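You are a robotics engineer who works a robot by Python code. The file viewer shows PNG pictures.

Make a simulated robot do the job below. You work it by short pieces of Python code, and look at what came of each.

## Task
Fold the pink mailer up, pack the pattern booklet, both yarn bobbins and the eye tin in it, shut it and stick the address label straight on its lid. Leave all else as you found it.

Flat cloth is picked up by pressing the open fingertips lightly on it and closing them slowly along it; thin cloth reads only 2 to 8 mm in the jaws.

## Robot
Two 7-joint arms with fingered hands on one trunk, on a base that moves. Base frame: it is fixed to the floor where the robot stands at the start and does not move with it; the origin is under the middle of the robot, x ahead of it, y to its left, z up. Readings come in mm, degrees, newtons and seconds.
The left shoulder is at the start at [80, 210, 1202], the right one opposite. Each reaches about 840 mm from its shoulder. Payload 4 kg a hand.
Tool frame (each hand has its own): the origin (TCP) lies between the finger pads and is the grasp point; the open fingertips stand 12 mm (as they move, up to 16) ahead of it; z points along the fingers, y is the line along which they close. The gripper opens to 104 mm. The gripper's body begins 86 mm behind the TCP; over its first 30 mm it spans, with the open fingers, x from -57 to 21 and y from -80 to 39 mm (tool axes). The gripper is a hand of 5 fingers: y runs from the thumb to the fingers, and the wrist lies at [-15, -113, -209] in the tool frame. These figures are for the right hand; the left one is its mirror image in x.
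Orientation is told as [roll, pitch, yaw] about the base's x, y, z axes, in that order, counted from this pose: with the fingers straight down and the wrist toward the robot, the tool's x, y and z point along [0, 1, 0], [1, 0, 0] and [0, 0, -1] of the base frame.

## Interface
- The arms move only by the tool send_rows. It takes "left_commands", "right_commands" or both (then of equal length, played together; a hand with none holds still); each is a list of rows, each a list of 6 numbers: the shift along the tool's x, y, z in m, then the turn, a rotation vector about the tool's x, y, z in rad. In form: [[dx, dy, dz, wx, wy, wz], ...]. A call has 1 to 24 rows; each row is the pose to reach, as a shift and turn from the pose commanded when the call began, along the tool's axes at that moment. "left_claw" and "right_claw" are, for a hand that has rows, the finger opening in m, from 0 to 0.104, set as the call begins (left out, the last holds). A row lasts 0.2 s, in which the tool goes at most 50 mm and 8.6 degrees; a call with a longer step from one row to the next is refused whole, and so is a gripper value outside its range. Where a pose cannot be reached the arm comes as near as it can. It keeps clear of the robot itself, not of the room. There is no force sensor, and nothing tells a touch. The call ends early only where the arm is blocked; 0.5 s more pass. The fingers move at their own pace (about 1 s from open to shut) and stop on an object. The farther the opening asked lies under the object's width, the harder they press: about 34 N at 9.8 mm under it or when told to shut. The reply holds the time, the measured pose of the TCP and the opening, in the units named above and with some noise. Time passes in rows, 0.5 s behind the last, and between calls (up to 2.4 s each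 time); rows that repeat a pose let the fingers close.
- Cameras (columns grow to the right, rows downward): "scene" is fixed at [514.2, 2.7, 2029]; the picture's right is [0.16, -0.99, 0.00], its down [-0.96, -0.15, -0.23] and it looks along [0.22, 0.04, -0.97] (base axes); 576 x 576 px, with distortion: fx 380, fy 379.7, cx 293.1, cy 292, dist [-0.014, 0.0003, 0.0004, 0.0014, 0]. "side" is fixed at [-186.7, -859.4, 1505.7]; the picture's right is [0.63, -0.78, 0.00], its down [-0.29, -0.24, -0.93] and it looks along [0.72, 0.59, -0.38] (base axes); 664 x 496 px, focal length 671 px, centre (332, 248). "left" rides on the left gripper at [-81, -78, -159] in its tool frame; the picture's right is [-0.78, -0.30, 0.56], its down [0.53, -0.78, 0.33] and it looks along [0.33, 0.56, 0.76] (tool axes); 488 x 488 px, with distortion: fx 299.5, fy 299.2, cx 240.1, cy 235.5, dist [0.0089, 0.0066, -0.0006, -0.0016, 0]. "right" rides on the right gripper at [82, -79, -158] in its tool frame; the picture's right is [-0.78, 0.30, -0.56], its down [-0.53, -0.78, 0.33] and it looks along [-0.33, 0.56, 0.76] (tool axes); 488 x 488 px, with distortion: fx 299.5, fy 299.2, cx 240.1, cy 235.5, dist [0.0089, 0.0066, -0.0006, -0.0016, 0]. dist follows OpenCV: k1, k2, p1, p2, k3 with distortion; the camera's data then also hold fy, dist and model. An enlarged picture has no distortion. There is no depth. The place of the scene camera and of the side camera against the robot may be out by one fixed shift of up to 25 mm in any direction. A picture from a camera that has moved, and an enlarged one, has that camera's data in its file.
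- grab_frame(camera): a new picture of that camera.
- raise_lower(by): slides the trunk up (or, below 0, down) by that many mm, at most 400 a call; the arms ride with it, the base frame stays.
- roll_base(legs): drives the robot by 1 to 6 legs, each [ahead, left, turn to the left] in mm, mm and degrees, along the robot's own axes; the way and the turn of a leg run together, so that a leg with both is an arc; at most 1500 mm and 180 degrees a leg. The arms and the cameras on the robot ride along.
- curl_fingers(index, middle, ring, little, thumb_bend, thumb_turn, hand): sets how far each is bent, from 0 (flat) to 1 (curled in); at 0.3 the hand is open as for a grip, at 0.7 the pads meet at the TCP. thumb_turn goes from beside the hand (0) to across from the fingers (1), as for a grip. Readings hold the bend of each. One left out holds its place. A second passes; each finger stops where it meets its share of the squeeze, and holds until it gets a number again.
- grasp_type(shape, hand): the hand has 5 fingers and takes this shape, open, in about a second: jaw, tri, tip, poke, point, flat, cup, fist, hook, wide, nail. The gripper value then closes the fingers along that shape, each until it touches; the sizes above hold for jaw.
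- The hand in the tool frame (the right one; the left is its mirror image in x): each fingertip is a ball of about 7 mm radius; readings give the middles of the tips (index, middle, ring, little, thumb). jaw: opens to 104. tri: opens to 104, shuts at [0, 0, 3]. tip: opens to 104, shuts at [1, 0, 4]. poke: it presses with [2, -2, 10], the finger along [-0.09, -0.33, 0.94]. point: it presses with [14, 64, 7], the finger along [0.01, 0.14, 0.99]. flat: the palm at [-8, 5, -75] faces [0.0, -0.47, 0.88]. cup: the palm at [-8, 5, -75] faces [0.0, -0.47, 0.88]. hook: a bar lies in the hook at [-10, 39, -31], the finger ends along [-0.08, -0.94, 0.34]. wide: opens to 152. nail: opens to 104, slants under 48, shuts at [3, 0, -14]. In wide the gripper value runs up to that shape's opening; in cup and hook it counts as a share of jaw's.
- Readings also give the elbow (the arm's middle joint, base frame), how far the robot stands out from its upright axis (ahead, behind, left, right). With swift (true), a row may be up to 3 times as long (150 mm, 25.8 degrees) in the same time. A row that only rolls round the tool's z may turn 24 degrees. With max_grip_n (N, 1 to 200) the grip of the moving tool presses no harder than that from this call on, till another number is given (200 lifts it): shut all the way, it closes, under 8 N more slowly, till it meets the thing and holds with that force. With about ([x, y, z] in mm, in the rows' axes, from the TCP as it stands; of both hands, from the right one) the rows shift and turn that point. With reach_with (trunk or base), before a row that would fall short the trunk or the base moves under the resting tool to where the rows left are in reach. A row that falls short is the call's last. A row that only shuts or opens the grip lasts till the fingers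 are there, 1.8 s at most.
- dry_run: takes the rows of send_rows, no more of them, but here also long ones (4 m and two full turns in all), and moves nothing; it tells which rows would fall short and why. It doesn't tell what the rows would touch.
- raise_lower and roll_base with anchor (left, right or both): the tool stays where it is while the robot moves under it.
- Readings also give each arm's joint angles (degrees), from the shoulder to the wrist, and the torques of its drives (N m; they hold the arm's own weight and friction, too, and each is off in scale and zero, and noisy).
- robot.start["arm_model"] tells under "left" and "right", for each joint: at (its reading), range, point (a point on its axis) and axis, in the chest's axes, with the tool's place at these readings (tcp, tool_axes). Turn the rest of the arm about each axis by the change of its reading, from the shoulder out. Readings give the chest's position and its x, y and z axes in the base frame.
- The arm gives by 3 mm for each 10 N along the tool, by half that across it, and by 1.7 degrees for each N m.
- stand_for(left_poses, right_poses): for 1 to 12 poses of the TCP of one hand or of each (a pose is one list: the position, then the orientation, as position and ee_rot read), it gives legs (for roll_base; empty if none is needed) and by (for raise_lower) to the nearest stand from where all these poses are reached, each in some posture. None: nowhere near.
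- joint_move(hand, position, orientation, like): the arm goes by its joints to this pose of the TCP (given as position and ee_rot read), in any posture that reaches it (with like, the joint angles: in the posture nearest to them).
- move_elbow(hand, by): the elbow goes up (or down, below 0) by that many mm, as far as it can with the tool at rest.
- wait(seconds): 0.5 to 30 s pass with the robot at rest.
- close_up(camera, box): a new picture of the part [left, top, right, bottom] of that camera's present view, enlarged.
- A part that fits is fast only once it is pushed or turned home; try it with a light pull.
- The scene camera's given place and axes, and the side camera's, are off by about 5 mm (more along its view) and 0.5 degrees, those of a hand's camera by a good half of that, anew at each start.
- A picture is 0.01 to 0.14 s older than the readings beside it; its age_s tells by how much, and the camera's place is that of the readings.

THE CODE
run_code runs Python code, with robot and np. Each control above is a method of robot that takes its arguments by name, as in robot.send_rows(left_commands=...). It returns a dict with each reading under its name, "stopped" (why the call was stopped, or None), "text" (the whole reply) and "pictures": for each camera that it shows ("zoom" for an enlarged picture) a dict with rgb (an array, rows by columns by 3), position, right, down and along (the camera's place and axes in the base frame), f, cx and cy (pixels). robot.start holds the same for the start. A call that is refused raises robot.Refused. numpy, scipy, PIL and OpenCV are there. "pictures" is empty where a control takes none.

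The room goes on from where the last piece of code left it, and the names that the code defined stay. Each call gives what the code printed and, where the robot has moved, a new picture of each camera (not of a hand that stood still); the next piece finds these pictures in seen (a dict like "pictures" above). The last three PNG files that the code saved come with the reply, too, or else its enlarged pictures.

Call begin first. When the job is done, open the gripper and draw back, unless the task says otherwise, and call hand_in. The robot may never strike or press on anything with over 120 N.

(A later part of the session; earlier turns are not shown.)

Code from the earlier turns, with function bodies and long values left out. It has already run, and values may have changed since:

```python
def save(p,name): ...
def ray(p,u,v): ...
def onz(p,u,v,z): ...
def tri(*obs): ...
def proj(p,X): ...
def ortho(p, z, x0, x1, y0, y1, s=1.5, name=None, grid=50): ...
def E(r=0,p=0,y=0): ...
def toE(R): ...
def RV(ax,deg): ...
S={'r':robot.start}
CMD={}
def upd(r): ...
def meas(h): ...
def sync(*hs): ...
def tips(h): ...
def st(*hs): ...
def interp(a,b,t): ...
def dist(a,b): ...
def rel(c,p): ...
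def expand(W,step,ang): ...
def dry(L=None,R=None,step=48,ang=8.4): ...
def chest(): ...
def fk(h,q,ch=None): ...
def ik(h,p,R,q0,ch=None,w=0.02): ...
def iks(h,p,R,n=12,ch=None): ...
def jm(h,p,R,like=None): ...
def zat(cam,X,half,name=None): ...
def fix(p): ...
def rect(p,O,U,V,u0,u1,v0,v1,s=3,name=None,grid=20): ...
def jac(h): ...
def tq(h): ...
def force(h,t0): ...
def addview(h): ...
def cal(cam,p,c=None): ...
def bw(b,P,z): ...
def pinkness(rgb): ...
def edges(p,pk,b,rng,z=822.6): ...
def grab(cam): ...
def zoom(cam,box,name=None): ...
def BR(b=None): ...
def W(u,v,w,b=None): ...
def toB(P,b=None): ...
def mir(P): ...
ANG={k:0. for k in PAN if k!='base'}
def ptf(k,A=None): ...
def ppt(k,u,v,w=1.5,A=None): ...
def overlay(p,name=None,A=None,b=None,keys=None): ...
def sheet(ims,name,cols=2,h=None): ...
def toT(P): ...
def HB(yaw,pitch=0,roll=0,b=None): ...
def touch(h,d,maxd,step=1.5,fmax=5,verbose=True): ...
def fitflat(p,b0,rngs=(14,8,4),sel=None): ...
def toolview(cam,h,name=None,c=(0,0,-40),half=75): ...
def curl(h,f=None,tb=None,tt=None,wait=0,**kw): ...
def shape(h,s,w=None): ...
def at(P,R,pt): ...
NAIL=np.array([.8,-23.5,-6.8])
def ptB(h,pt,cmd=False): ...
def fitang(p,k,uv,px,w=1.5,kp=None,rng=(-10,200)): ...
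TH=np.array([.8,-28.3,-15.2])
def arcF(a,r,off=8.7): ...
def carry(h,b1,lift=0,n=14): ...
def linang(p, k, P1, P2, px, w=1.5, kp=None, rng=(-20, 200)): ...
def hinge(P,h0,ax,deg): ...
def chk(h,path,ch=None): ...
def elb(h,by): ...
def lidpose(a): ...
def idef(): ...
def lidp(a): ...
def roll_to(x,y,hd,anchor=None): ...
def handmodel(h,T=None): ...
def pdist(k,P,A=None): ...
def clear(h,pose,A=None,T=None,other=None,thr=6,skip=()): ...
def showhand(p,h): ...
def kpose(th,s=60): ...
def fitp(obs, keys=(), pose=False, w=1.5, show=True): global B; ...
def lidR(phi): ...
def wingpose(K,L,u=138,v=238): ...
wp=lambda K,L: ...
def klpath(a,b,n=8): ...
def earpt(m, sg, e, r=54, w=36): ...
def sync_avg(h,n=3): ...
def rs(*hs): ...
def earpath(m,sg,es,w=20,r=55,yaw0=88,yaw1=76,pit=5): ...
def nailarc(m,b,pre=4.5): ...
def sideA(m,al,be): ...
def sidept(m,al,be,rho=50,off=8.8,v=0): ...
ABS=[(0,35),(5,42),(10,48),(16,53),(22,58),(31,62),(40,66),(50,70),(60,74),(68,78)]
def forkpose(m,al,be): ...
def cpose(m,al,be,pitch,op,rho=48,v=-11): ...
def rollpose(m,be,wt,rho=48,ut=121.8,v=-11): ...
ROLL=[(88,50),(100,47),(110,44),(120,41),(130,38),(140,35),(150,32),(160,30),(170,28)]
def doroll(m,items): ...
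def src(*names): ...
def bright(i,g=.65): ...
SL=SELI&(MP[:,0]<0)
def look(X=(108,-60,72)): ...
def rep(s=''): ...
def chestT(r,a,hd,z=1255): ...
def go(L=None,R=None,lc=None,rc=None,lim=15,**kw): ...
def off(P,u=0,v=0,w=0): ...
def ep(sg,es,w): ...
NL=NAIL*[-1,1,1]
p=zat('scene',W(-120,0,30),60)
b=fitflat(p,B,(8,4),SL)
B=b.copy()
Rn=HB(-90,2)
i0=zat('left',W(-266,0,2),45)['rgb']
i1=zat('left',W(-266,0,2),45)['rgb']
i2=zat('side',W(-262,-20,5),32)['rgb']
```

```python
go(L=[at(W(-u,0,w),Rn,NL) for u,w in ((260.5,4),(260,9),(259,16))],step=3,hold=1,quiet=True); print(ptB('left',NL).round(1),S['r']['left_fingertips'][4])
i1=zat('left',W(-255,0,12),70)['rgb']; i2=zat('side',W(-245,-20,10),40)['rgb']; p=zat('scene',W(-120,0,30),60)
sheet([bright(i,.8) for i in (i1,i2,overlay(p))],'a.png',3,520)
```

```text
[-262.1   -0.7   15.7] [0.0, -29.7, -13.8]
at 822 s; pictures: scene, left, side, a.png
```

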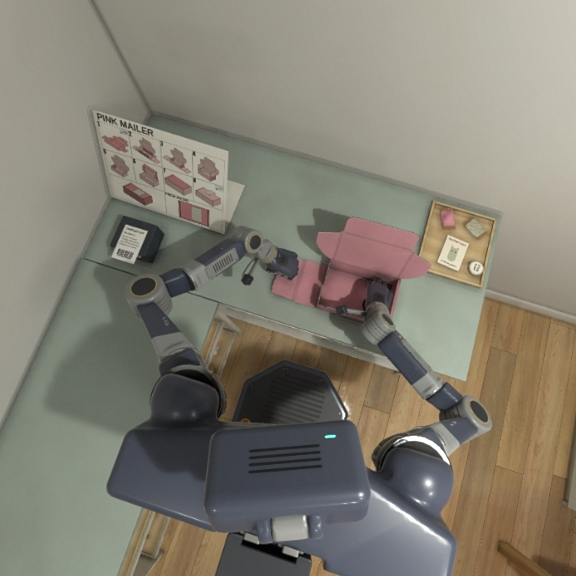

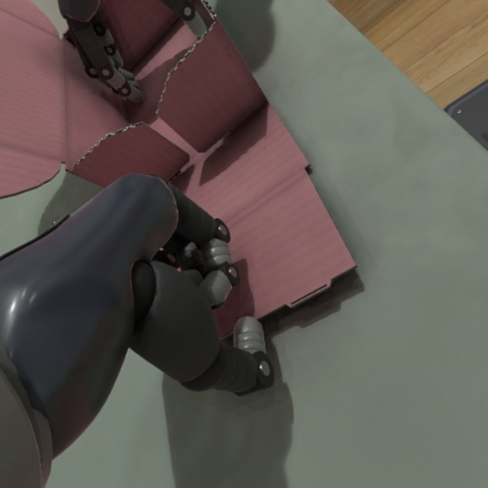

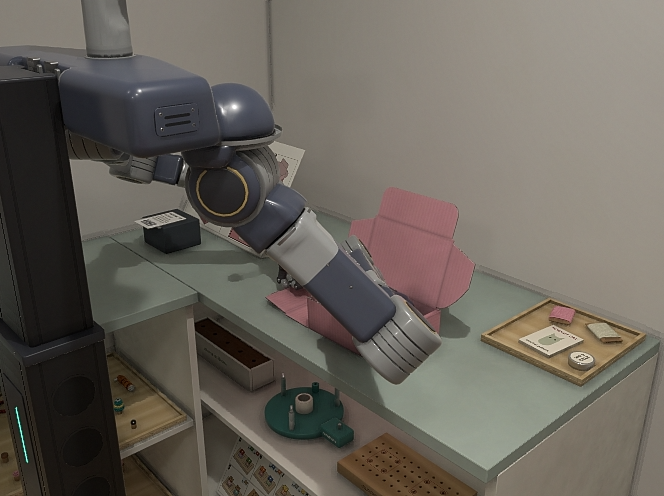

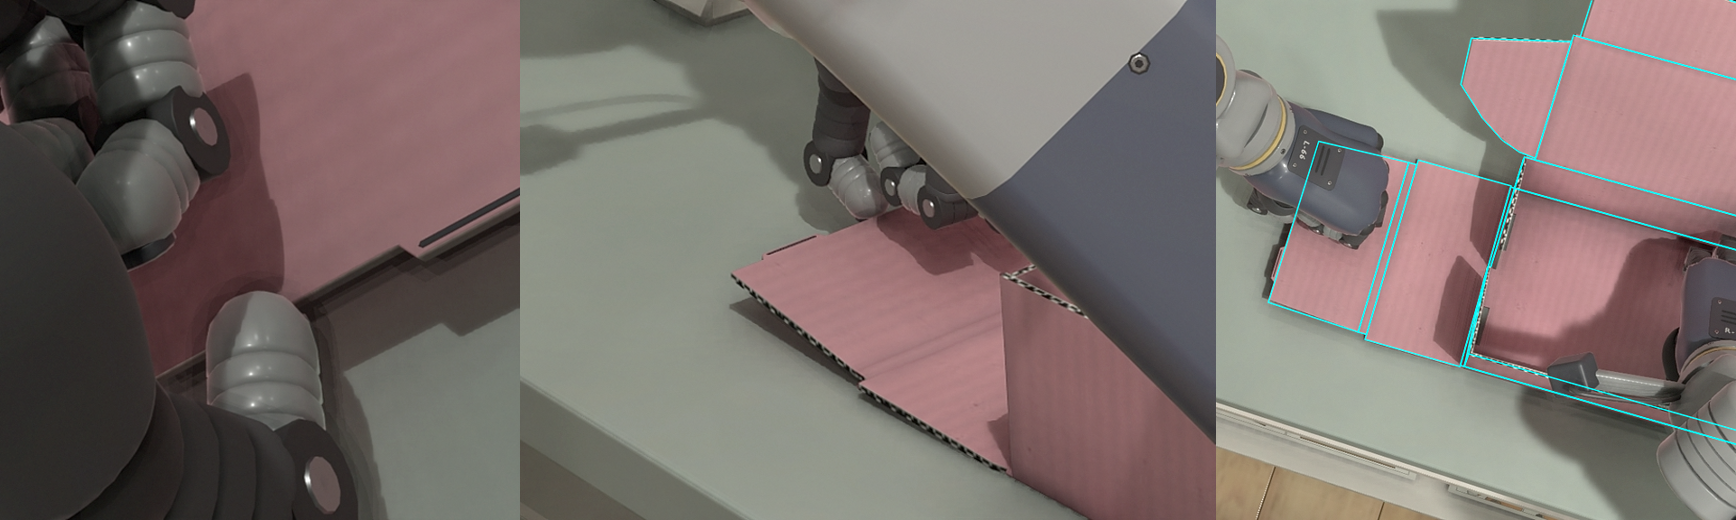

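```python
go(L=[at(W(*nailarc(-1,bb)),Rn,NL) for bb in range(13,78,4)],step=6,hold=1,quiet=True); print(ptB('left',NL).round(1),S['r']['left_fingertips'][4])
ANG.update(sideA(-1,0,77))
i1=grab('left')['rgb']; p2=zat('side',W(-200,-20,30),55); p=zat('scene',W(-120,0,30),60)
sheet([bright(i,.8) for i in (i1,overlay(p2,keys=['ol','sl','il']),overlay(p))],'a.png',3,520)
```

```text
[-209.1   -0.4   72.7] [-1.0, -28.7, -15.6]
at 826 s; pictures: scene, left, side, a.png
```

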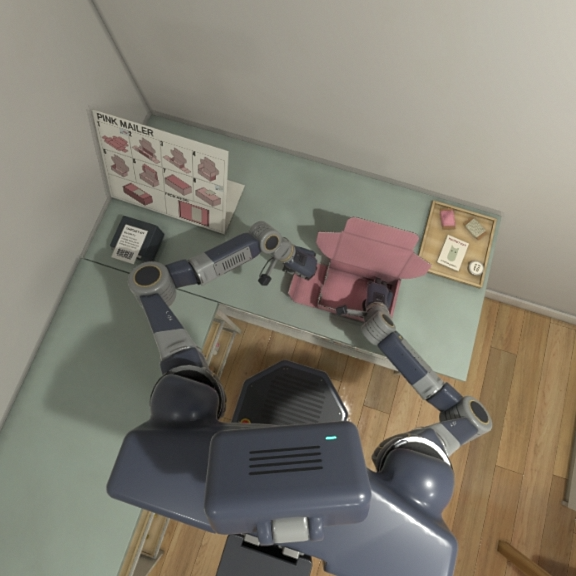

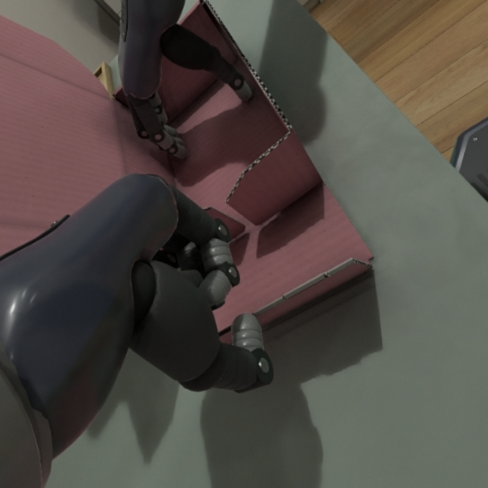

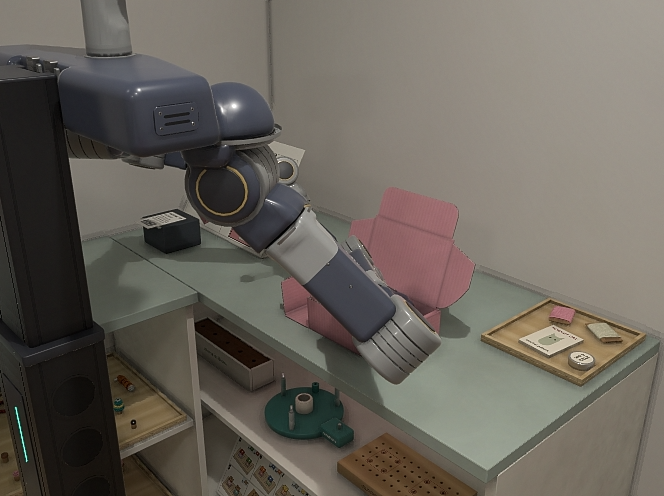

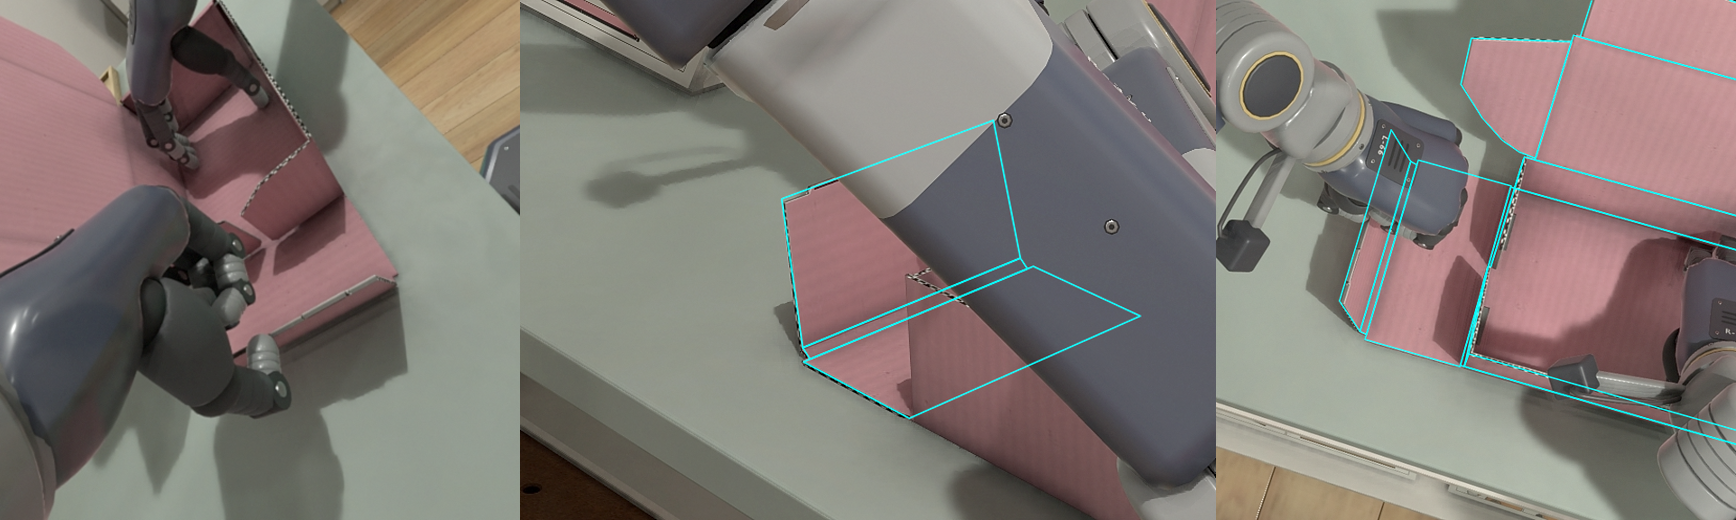

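```python
go(L=[at(W(*nailarc(-1,bb,2.5)),Rn,NL) for bb in range(71,34,-6)],step=8,quiet=True)
go(L=[at(W(-262,0,36),Rn,NL),at(W(-272,0,28),Rn,NL)],step=6,quiet=True)
ANG.update(sideA(-1,0,35))
p2=zat('side',W(-220,-20,30),55); p=zat('scene',W(-120,0,30),60)
sheet([bright(i,.8) for i in (grab('left')['rgb'],overlay(p2,keys=['ol','sl','il']),overlay(p))],'a.png',3,520)
F0=forkpose(-1,0,35)
for P in (off(F0,-30,0,-4),off(F0,-15,0,-4),F0): print(clear('left',P))
for al,be in ABS: print(al,be,clear('left',forkpose(-1,al,be),{**ANG,**sideA(-1,al,be)},other=meas('right')))
```

```text
il:idx -5
il:thumb -4
il:thumb -7
0 35 il:thumb -7
5 42 il:thumb -10
10 48 il:thumb -8
16 53 il:thumb -2
22 58 il:idx -1
31 62 il:thumb 0
40 66 il:thumb 0
50 70 il:thumb 0
60 74 il:thumb 0
68 78 il:thumb 0
at 829 s; pictures: scene, left, side, a.png
```

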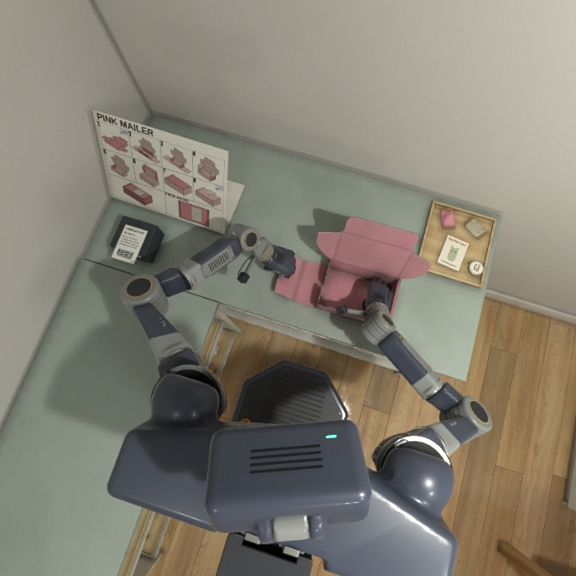

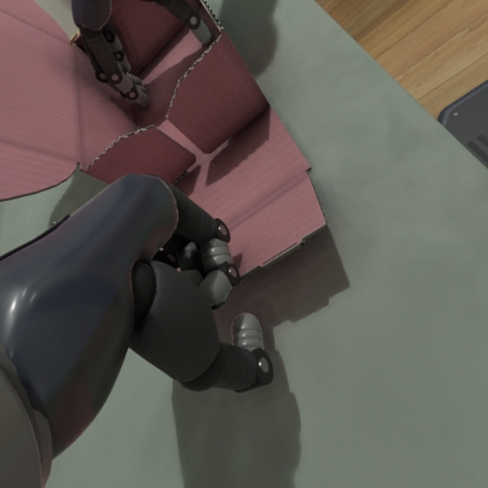

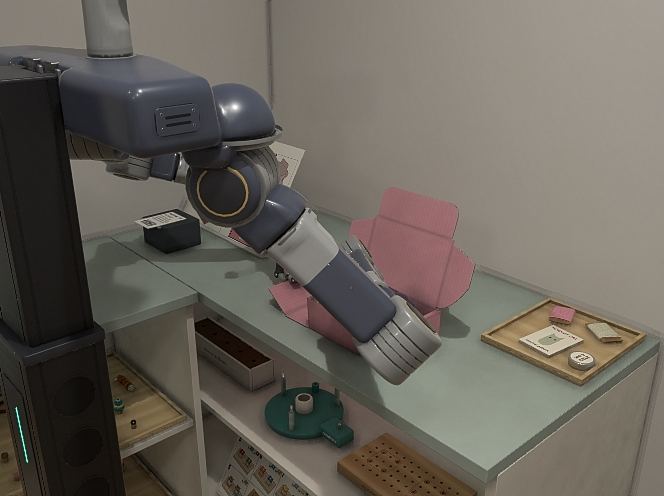

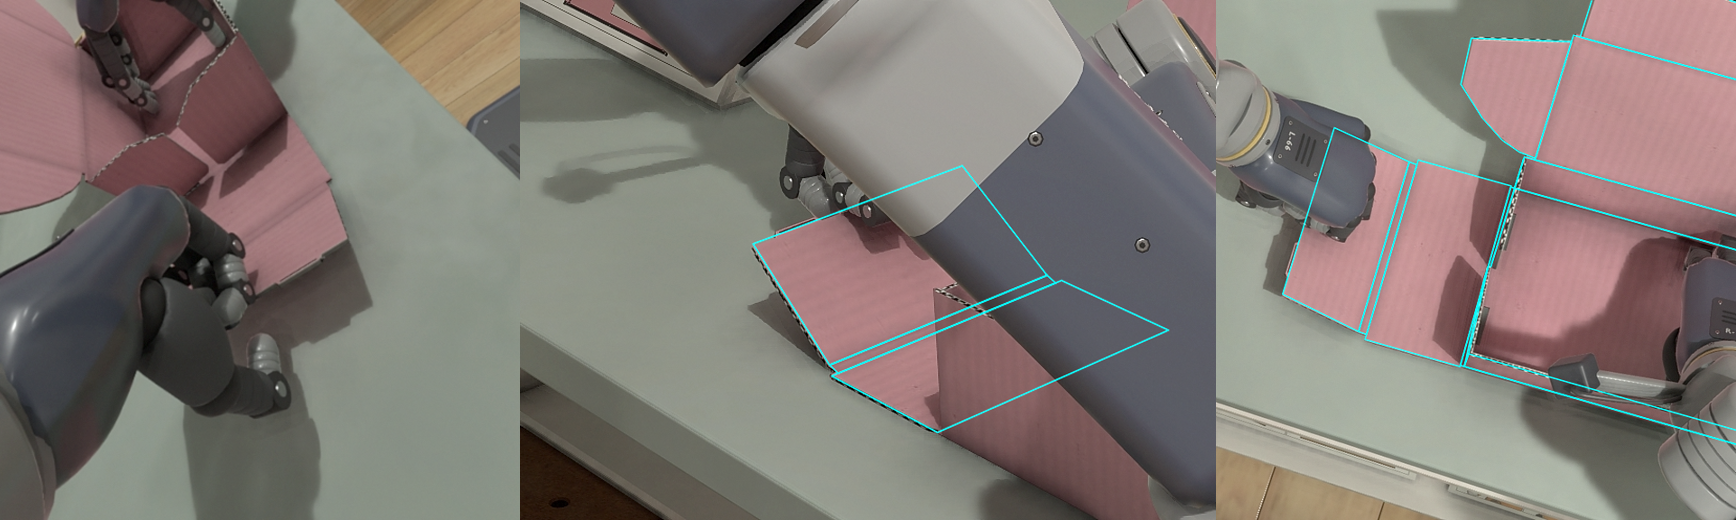

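```python
THL=TH*[-1,1,1]
go(L=[at(W(-271,0,45),HB(-90,1),THL),at(W(-255,0,34.5),HB(-90,0),THL),F0],step=6,quiet=True)
i0=grab('left')['rgb']
go(L=[forkpose(-1,al,be) for al,be in ABS[1:6]],step=7,quiet=True); print(toB(tips('left'))[4],sidept(-1,31,62))
ANG.update(sideA(-1,31,62))
p2=zat('side',W(-200,-20,50),55); p=zat('scene',W(-120,0,30),60)
sheet([bright(i,.8) for i in (i0,grab('left')['rgb'],overlay(p2,keys=['ol','sl','il']),overlay(p))],'a.png',2,520)
```

```text
[-184.7   -0.4   95.3] [-185.5    0.    95.3]
at 835 s; pictures: scene, right, left, side, a.png
```

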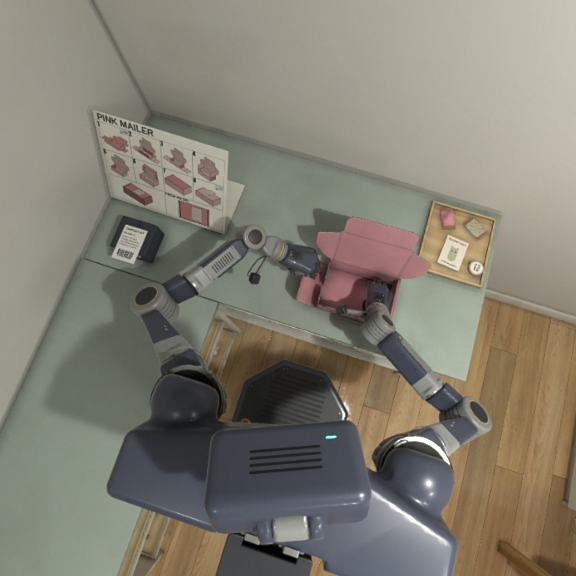

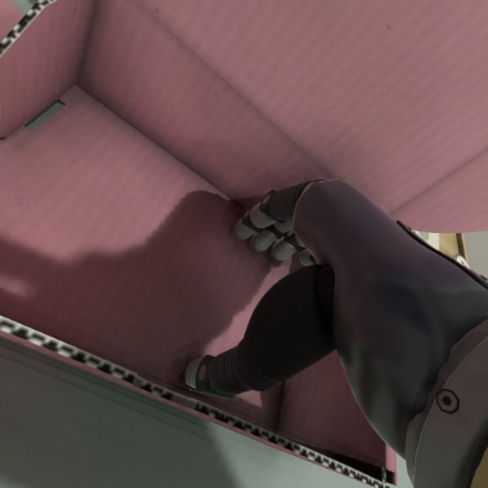

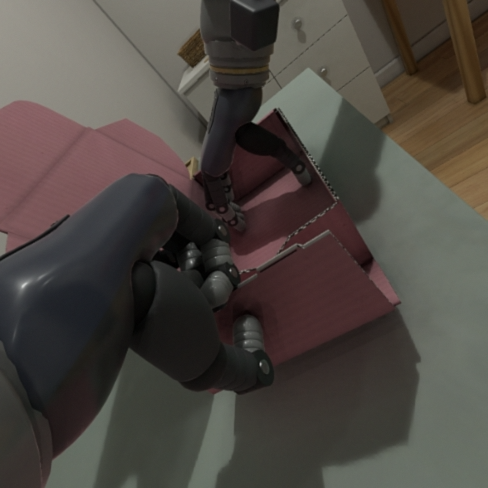

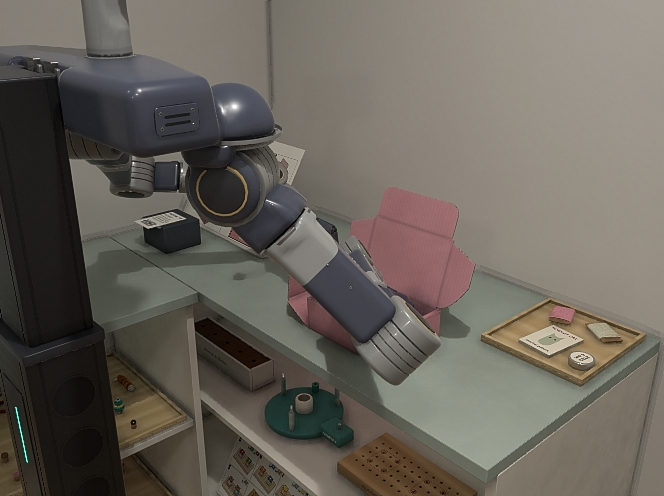

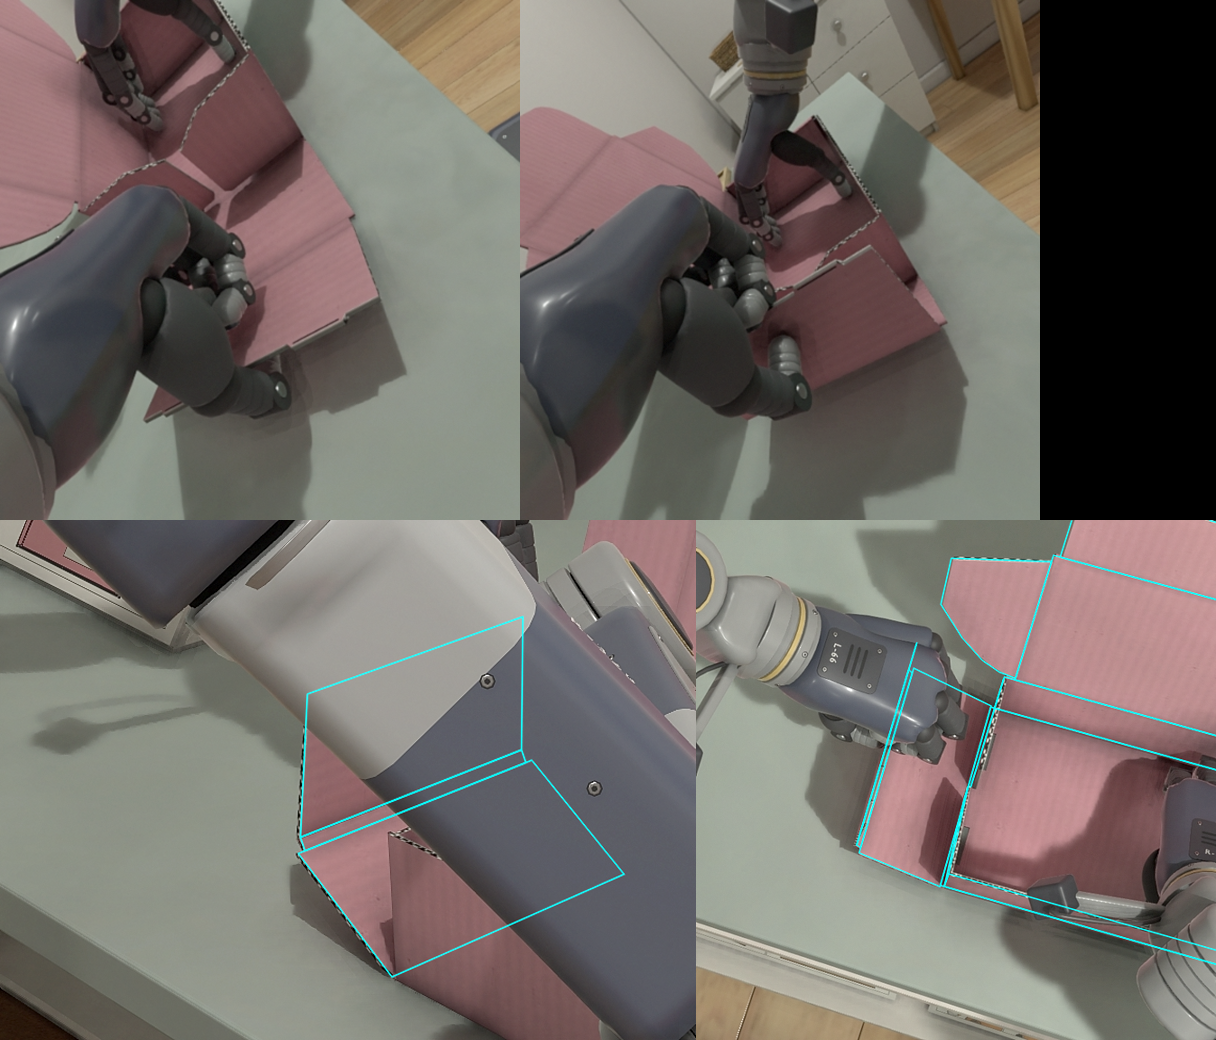

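```python
go(L=[forkpose(-1,al,be) for al,be in ABS[6:]],step=7,quiet=True); print(toB(tips('left'))[4],sidept(-1,68,78))
ANG.update(sideA(-1,68,78))
p=zat('scene',W(-120,0,30),60); i0=overlay(p); i1=grab('left')['rgb']
back=[(60,68),(52,58),(45,50),(39,42),(35,35)]
go(L=[at(W(*sidept(-1,al,be)),HB(-90,-20),THL) for al,be in back],step=8,quiet=True)
ANG.update(sideA(-1,38,42))
p=zat('scene',W(-120,0,30),60)
sheet([bright(i,.8) for i in (i0,i1,overlay(p),overlay(grab('left'),keys=['ol','sl','il']))],'a.png',2,520)
```

```text
[-102.    -0.6  112.4] [-102.5    0.   110.9]
at 842 s; pictures: scene, right, left, side, a.png
```

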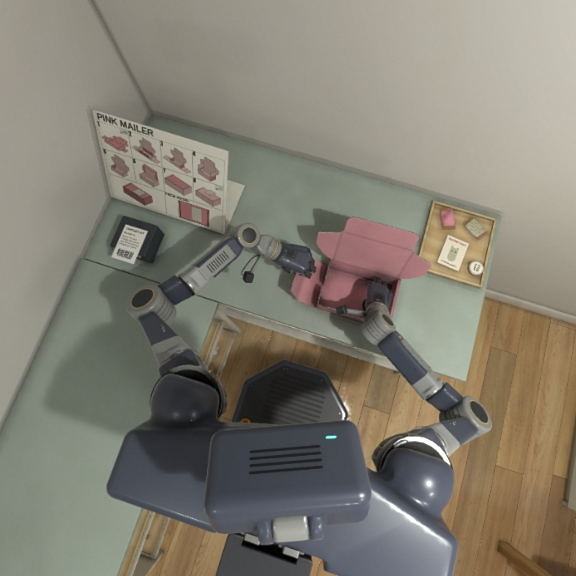

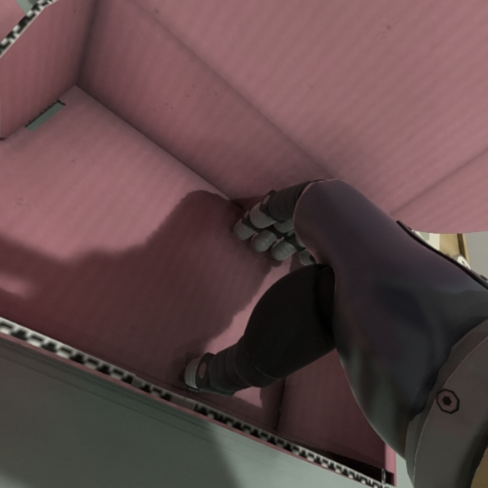

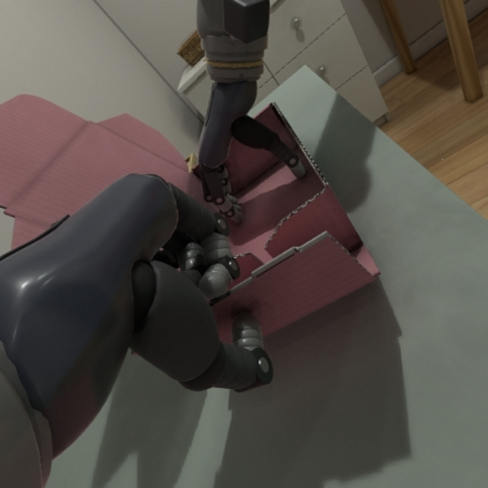

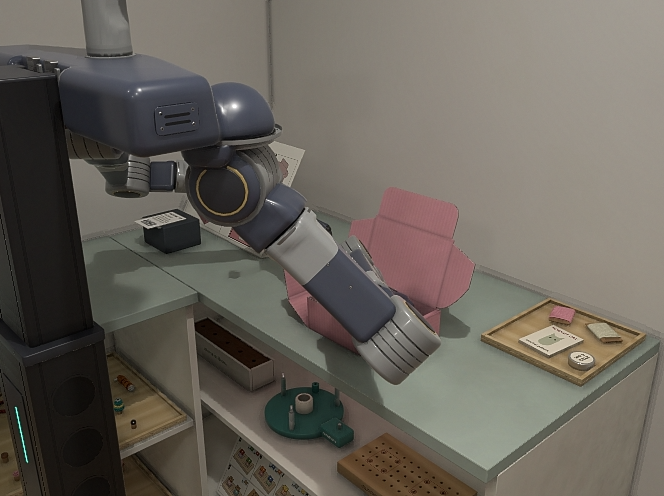

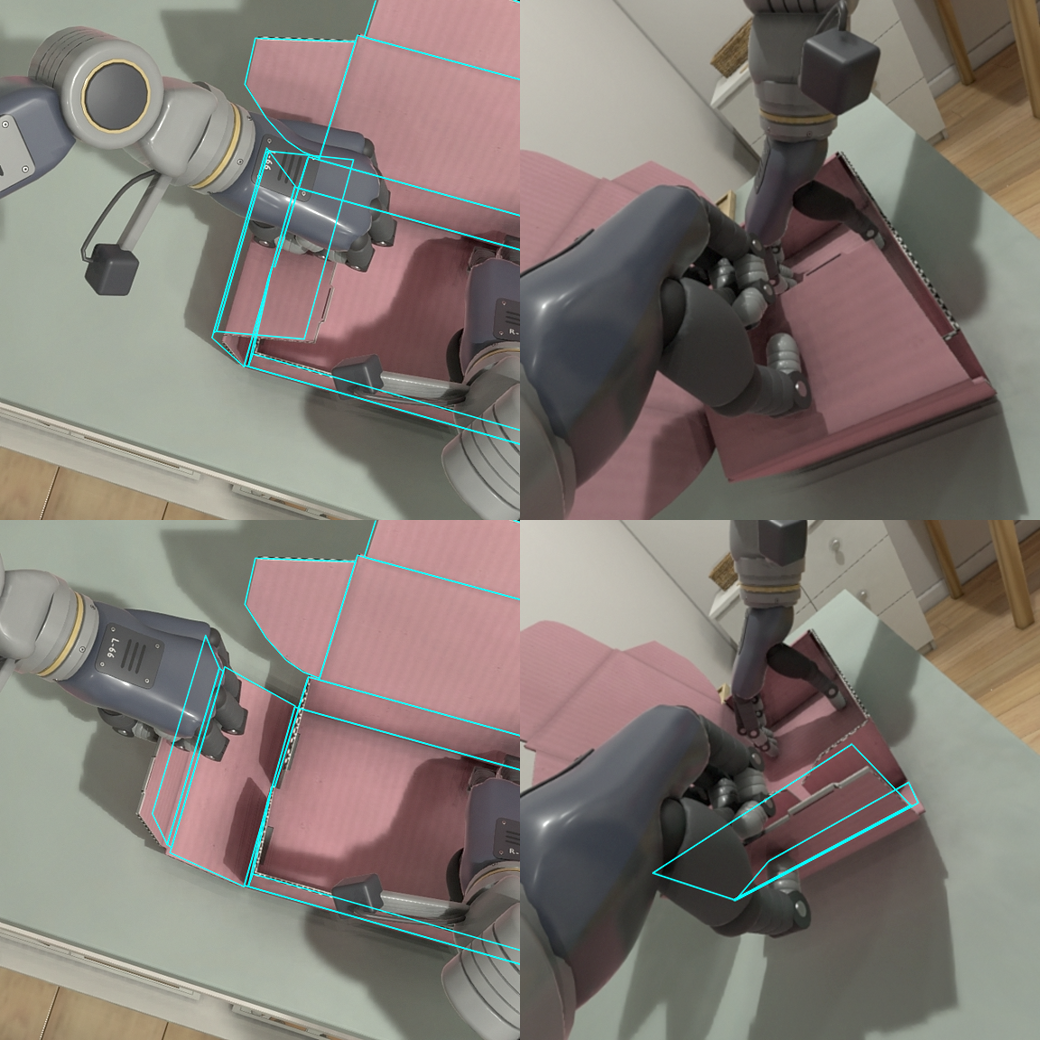

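```python
go(L=[off(CMD['left'],5,0,12),off(CMD['left'],0,0,45),off(CMD['left'],-50,-11,50)],step=12,quiet=True)
shape('left','jaw',66)
p=zat('scene',W(-120,0,30),60); pl=grab('left')
for al,be in ((36,42),):
    A={**ANG,**sideA(-1,al,be)}
    sheet([bright(i,.8) for i in (overlay(p,A=A),overlay(pl,A=A,keys=['ol','sl','il']))],'a.png',2,700)
CL=[(38,42),(45,52),(55,62),(68,72),(80,78),(88,84)]
print(clear('left',cpose(-1,36,22,-34,66)))
for al,be in CL: print(al,be,clear('left',cpose(-1,al,be,-34,66),{**ANG,**sideA(-1,al,be)},other=meas('right')))
chk('left',[cpose(-1,36,22,-34,66),cpose(-1,88,84,-34,66)])
```

```text
left jaw [[-6.6, 40.0, 3.7], [10.7, 40.5, 4.4], [27.5, 40.5, -0.3], [43.8, 41.9, -12.1], [0.4, -42.0, 3.6]]

38 42 il:mid -0
45 52 il:mid -0
55 62 il:mid -0
68 72 il:mid -0
80 78 il:mid -0
88 84 il:mid -0
left [  54.   43.  -67.   57.  110.  -88. -100.] e 0.0 mg 27 elbow [-462. -294.  213.]
left [ 37.  33. -58.  68.  99. -75. -88.] e 0.0 mg 40 elbow [-401. -283.  183.]
at 848 s; pictures: scene, left, side, a.png
```

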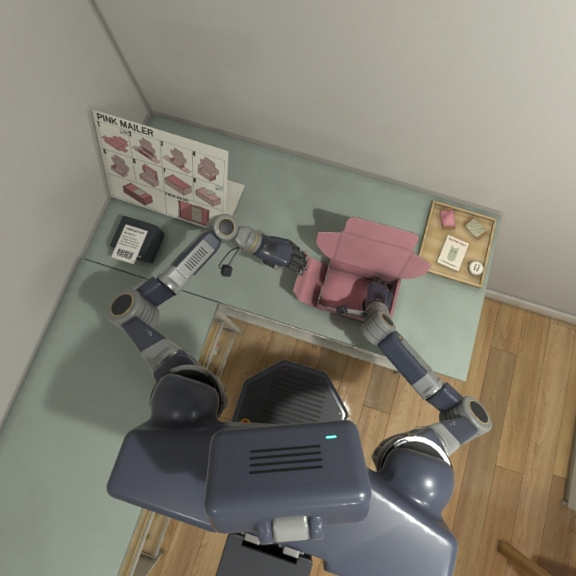

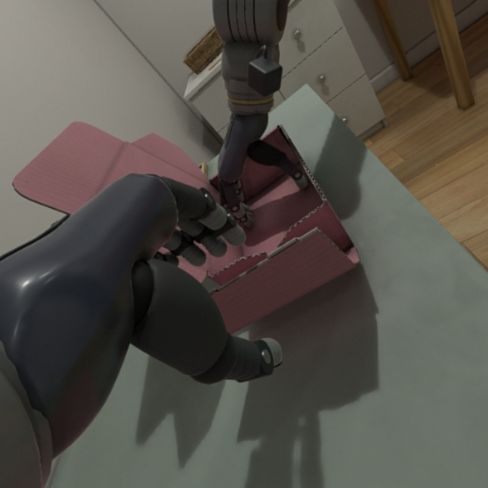

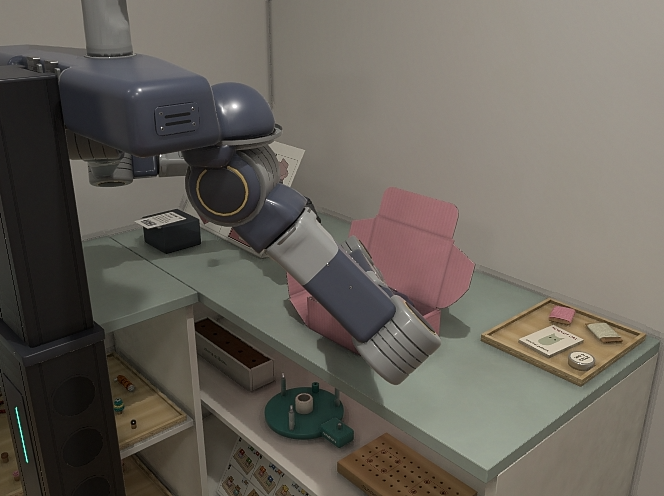

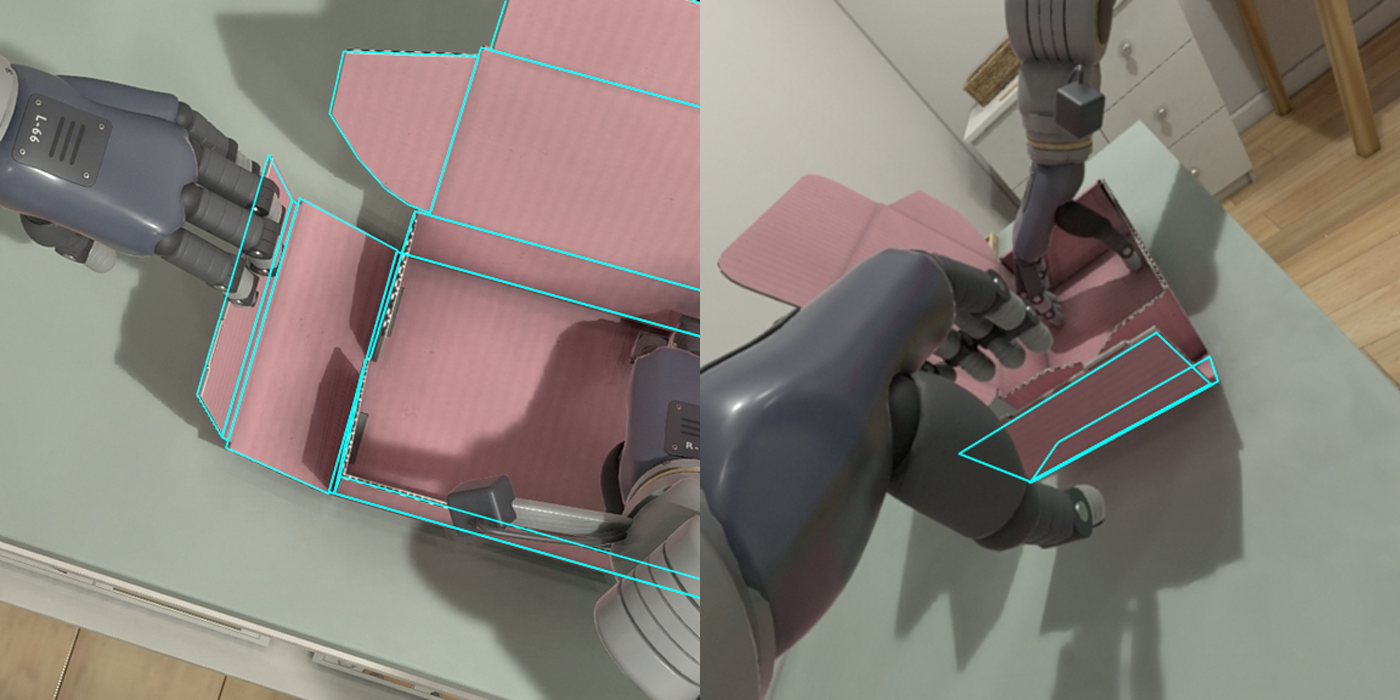

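```python
C0=cpose(-1,36,24,-34,66)
go(L=[off(C0,-15,0,60),off(C0,-8,0,15),C0],step=18,quiet=True)
print(toT(S['r']['left_elbow']))
go(L=[cpose(-1,al,be,-34,66) for al,be in [(37,42)]+CL[1:]],step=7)
ANG.update(sideA(-1,88,84))
print(toB(tips('left')).round().tolist())
p=zat('scene',W(-100,0,30),60); pl=grab('left')
sheet([bright(i,.8) for i in (overlay(p),overlay(pl,keys=['ol','sl','il']),grab('right')['rgb'])],'a.png',3,560)
```

```text
[ -75.2 -136.1  252.8]
left pos [811.8 -58.8 896.4] rot [  0.1 -34.2 -97.4] err [-0.5  0.7  0.6] aerr [-0.2 -0.1  0.2] w 65.8 q [ 45.  47. -86.  69. 123. -60. -93.]
[[-67.0, -18.0, 96.0], [-66.0, 1.0, 96.0], [-68.0, 16.0, 99.0], [-74.0, 32.0, 110.0], [-135.0, -11.0, 50.0]]
at 855 s; pictures: scene, left, side, a.png
```

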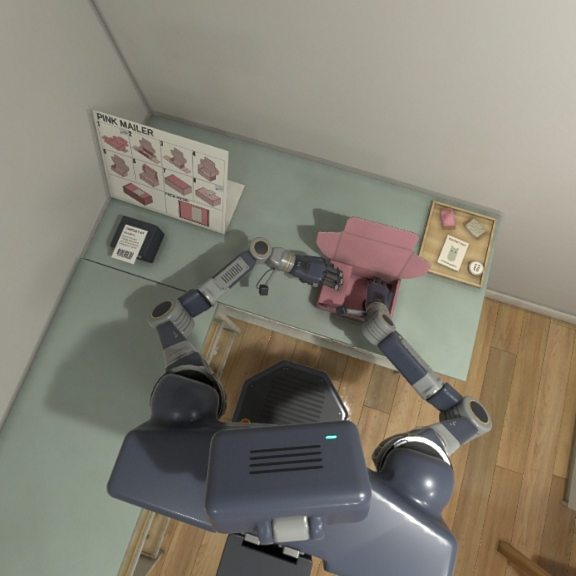

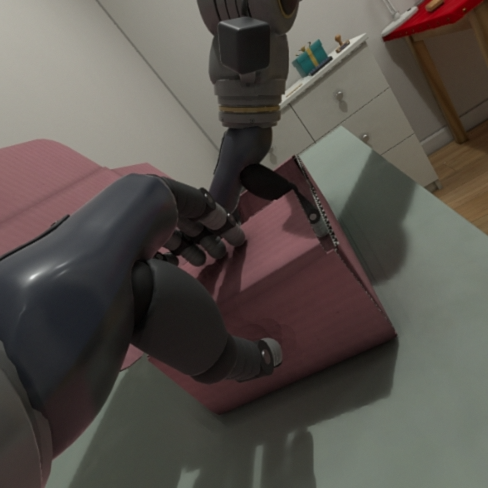

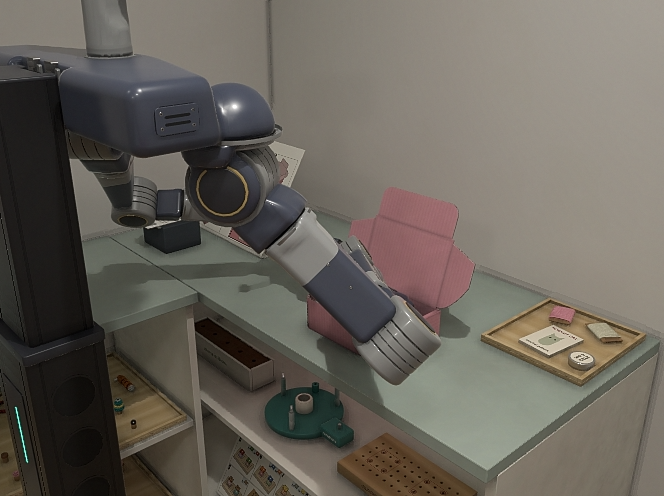

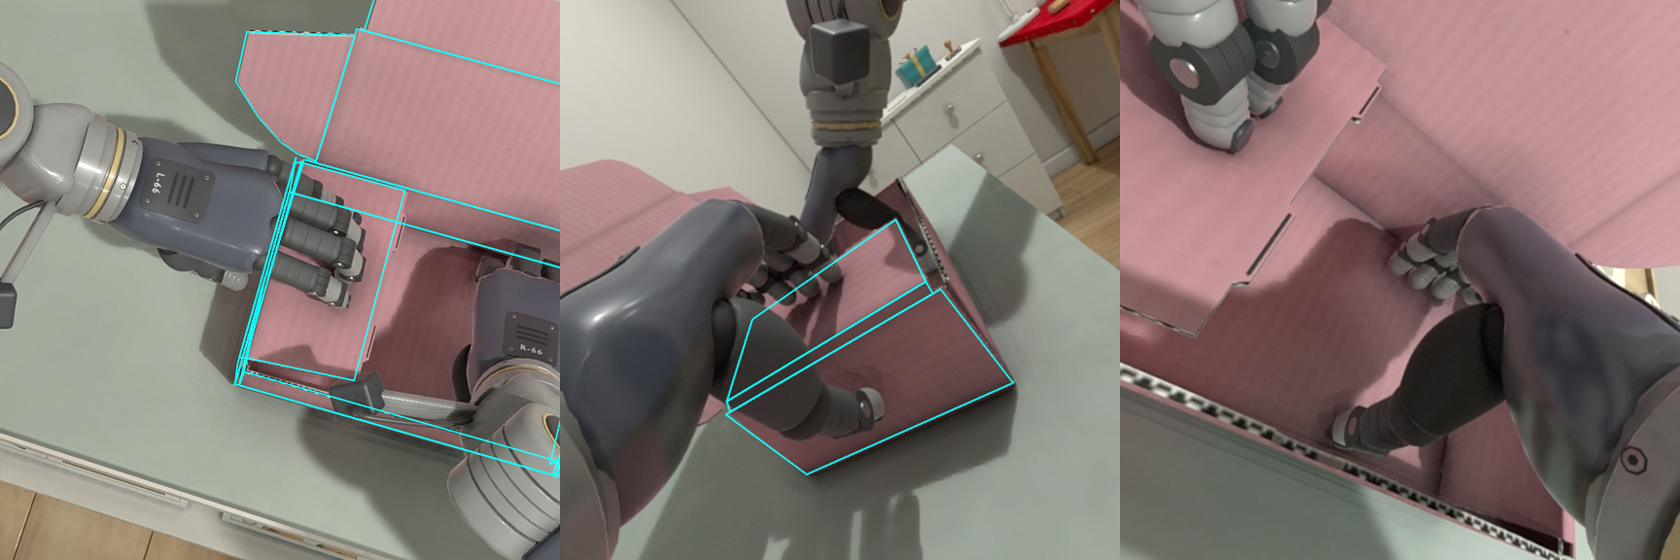

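```python
for be,wt in ROLL:
    P,op,pit=rollpose(-1,be,wt); print(be,round(op),round(pit),clear('left',P,{**ANG,**sideA(-1,90,be)},other=meas('right'),skip=('il','ol')))
S['op']={'left':66}
doroll(-1,ROLL[:5])
p=zat('scene',W(-100,0,30),60); pl=grab('left')
sheet([bright(i,.8) for i in (overlay(p),overlay(pl,keys=['ol','sl','il']),grab('right')['rgb'])],'a.png',3,560)
```

```text
88 58 -33 fel:thumb 4
100 55 -27 fel:thumb 5
110 53 -23 
120 49 -19 
130 44 -15 
140 39 -12 
150 32 -9 
160 25 -6 
170 17 -3 
88 58.1 [[-60.0, -16.0, 89.0], [-61.0, 1.0, 91.0], [-122.0, -10.0, 50.0]]
100 56.7 [[-59.0, -16.0, 80.0], [-59.0, 1.0, 80.0], [-124.0, -11.0, 47.0]]
110 52.5 [[-60.0, -16.0, 68.0], [-61.0, 1.0, 69.0], [-124.0, -10.0, 42.0]]
120 48.9 [[-62.0, -17.0, 61.0], [-61.0, -0.0, 61.0], [-123.0, -11.0, 41.0]]
130 41.7 [[-66.0, -17.0, 53.0], [-66.0, -0.0, 54.0], [-122.0, -12.0, 39.0]]
at 860 s; pictures: scene, left, side, a.png
```

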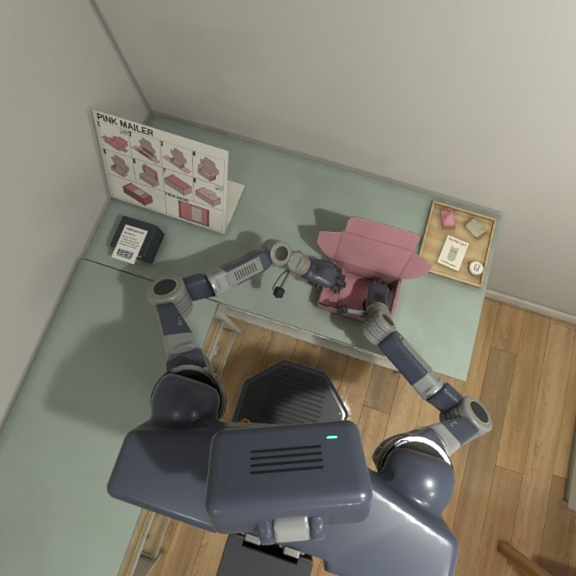

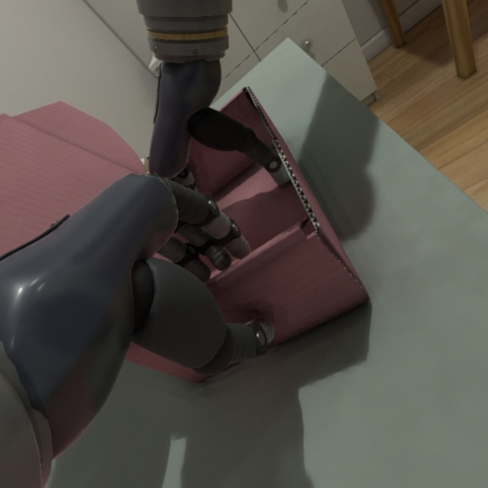

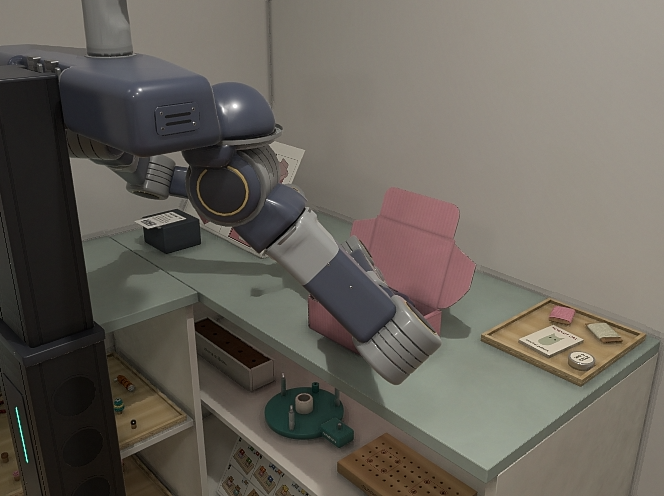

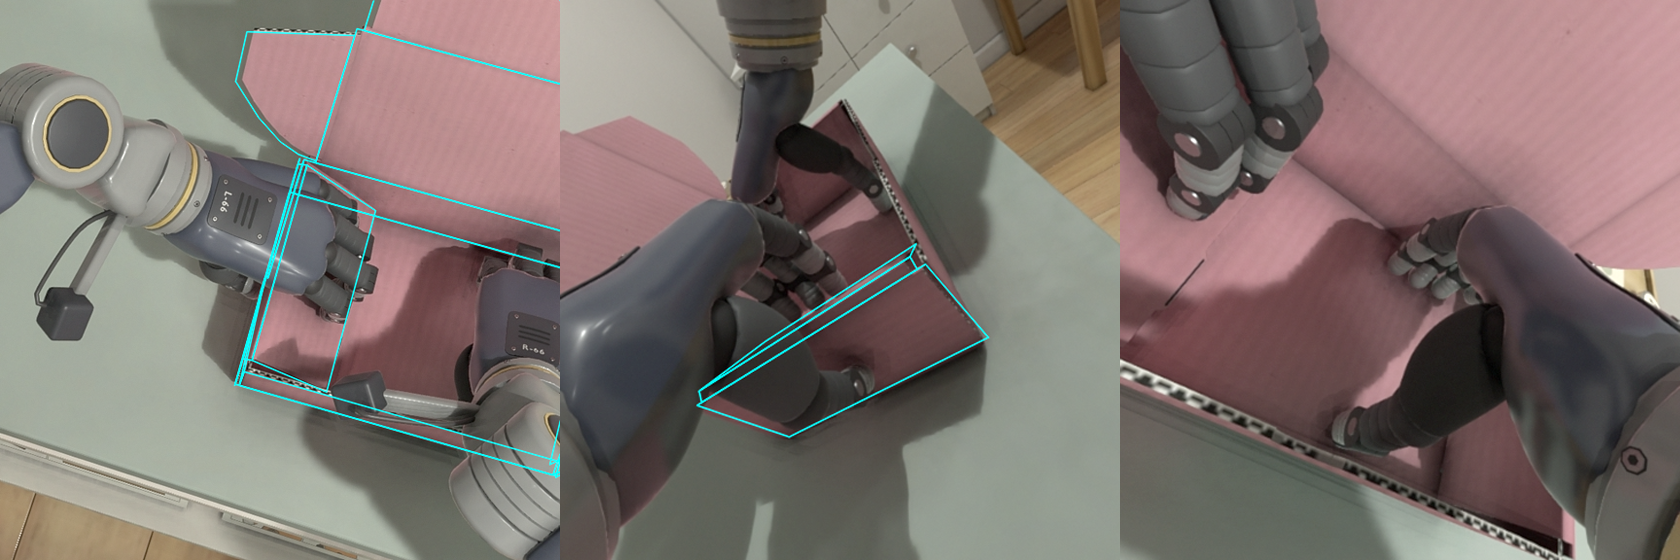

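```python
doroll(-1,ROLL[5:])
Pf=(W(-110,-11,26),HB(-90,1))
go(L=Pf,lc=0,max_grip_n=8,step=3,hold=6)
print(toB(tips('left')).round(1).tolist())
def lookL():
    p1=zat('left',W(-108,-66,72),45); p3=zat('scene',W(-105,-45,10),14); p2=zat('right',W(-105,-10,30),110); p4=zat('side',W(-108,-60,60),25)
    sheet([bright(p['rgb']) for p in (p1,p3,p2,p4)],'a.png',2,560)
lookL()
```

```text
140 38.9 [[-70.0, -18.0, 46.0], [-71.0, -1.0, 45.0], [-124.0, -12.0, 35.0]]
150 31.5 [[-78.0, -18.0, 40.0], [-77.0, -1.0, 41.0], [-119.0, -12.0, 35.0]]
160 25.2 [[-86.0, -16.0, 33.0], [-85.0, 1.0, 33.0], [-117.0, -11.0, 32.0]]
170 20.4 [[-93.0, -16.0, 31.0], [-91.0, 0.0, 32.0], [-119.0, -11.0, 33.0]]
left pos [814.  -51.9 848.8] rot [  0.1   0.8 -97.5] err [ 0.5 -0.9  3.1] aerr [-0.2 -0.1  0.1] w 19.8 q [  31.   68. -104.   74.  102.  -47.  -57.]
[[-94.5, -15.4, 26.0], [-94.7, -0.1, 26.3], [-93.3, 16.7, 29.1], [-94.8, 32.6, 40.5], [-119.9, -10.8, 28.7]]
at 865 s; pictures: scene, left, side, a.png
```

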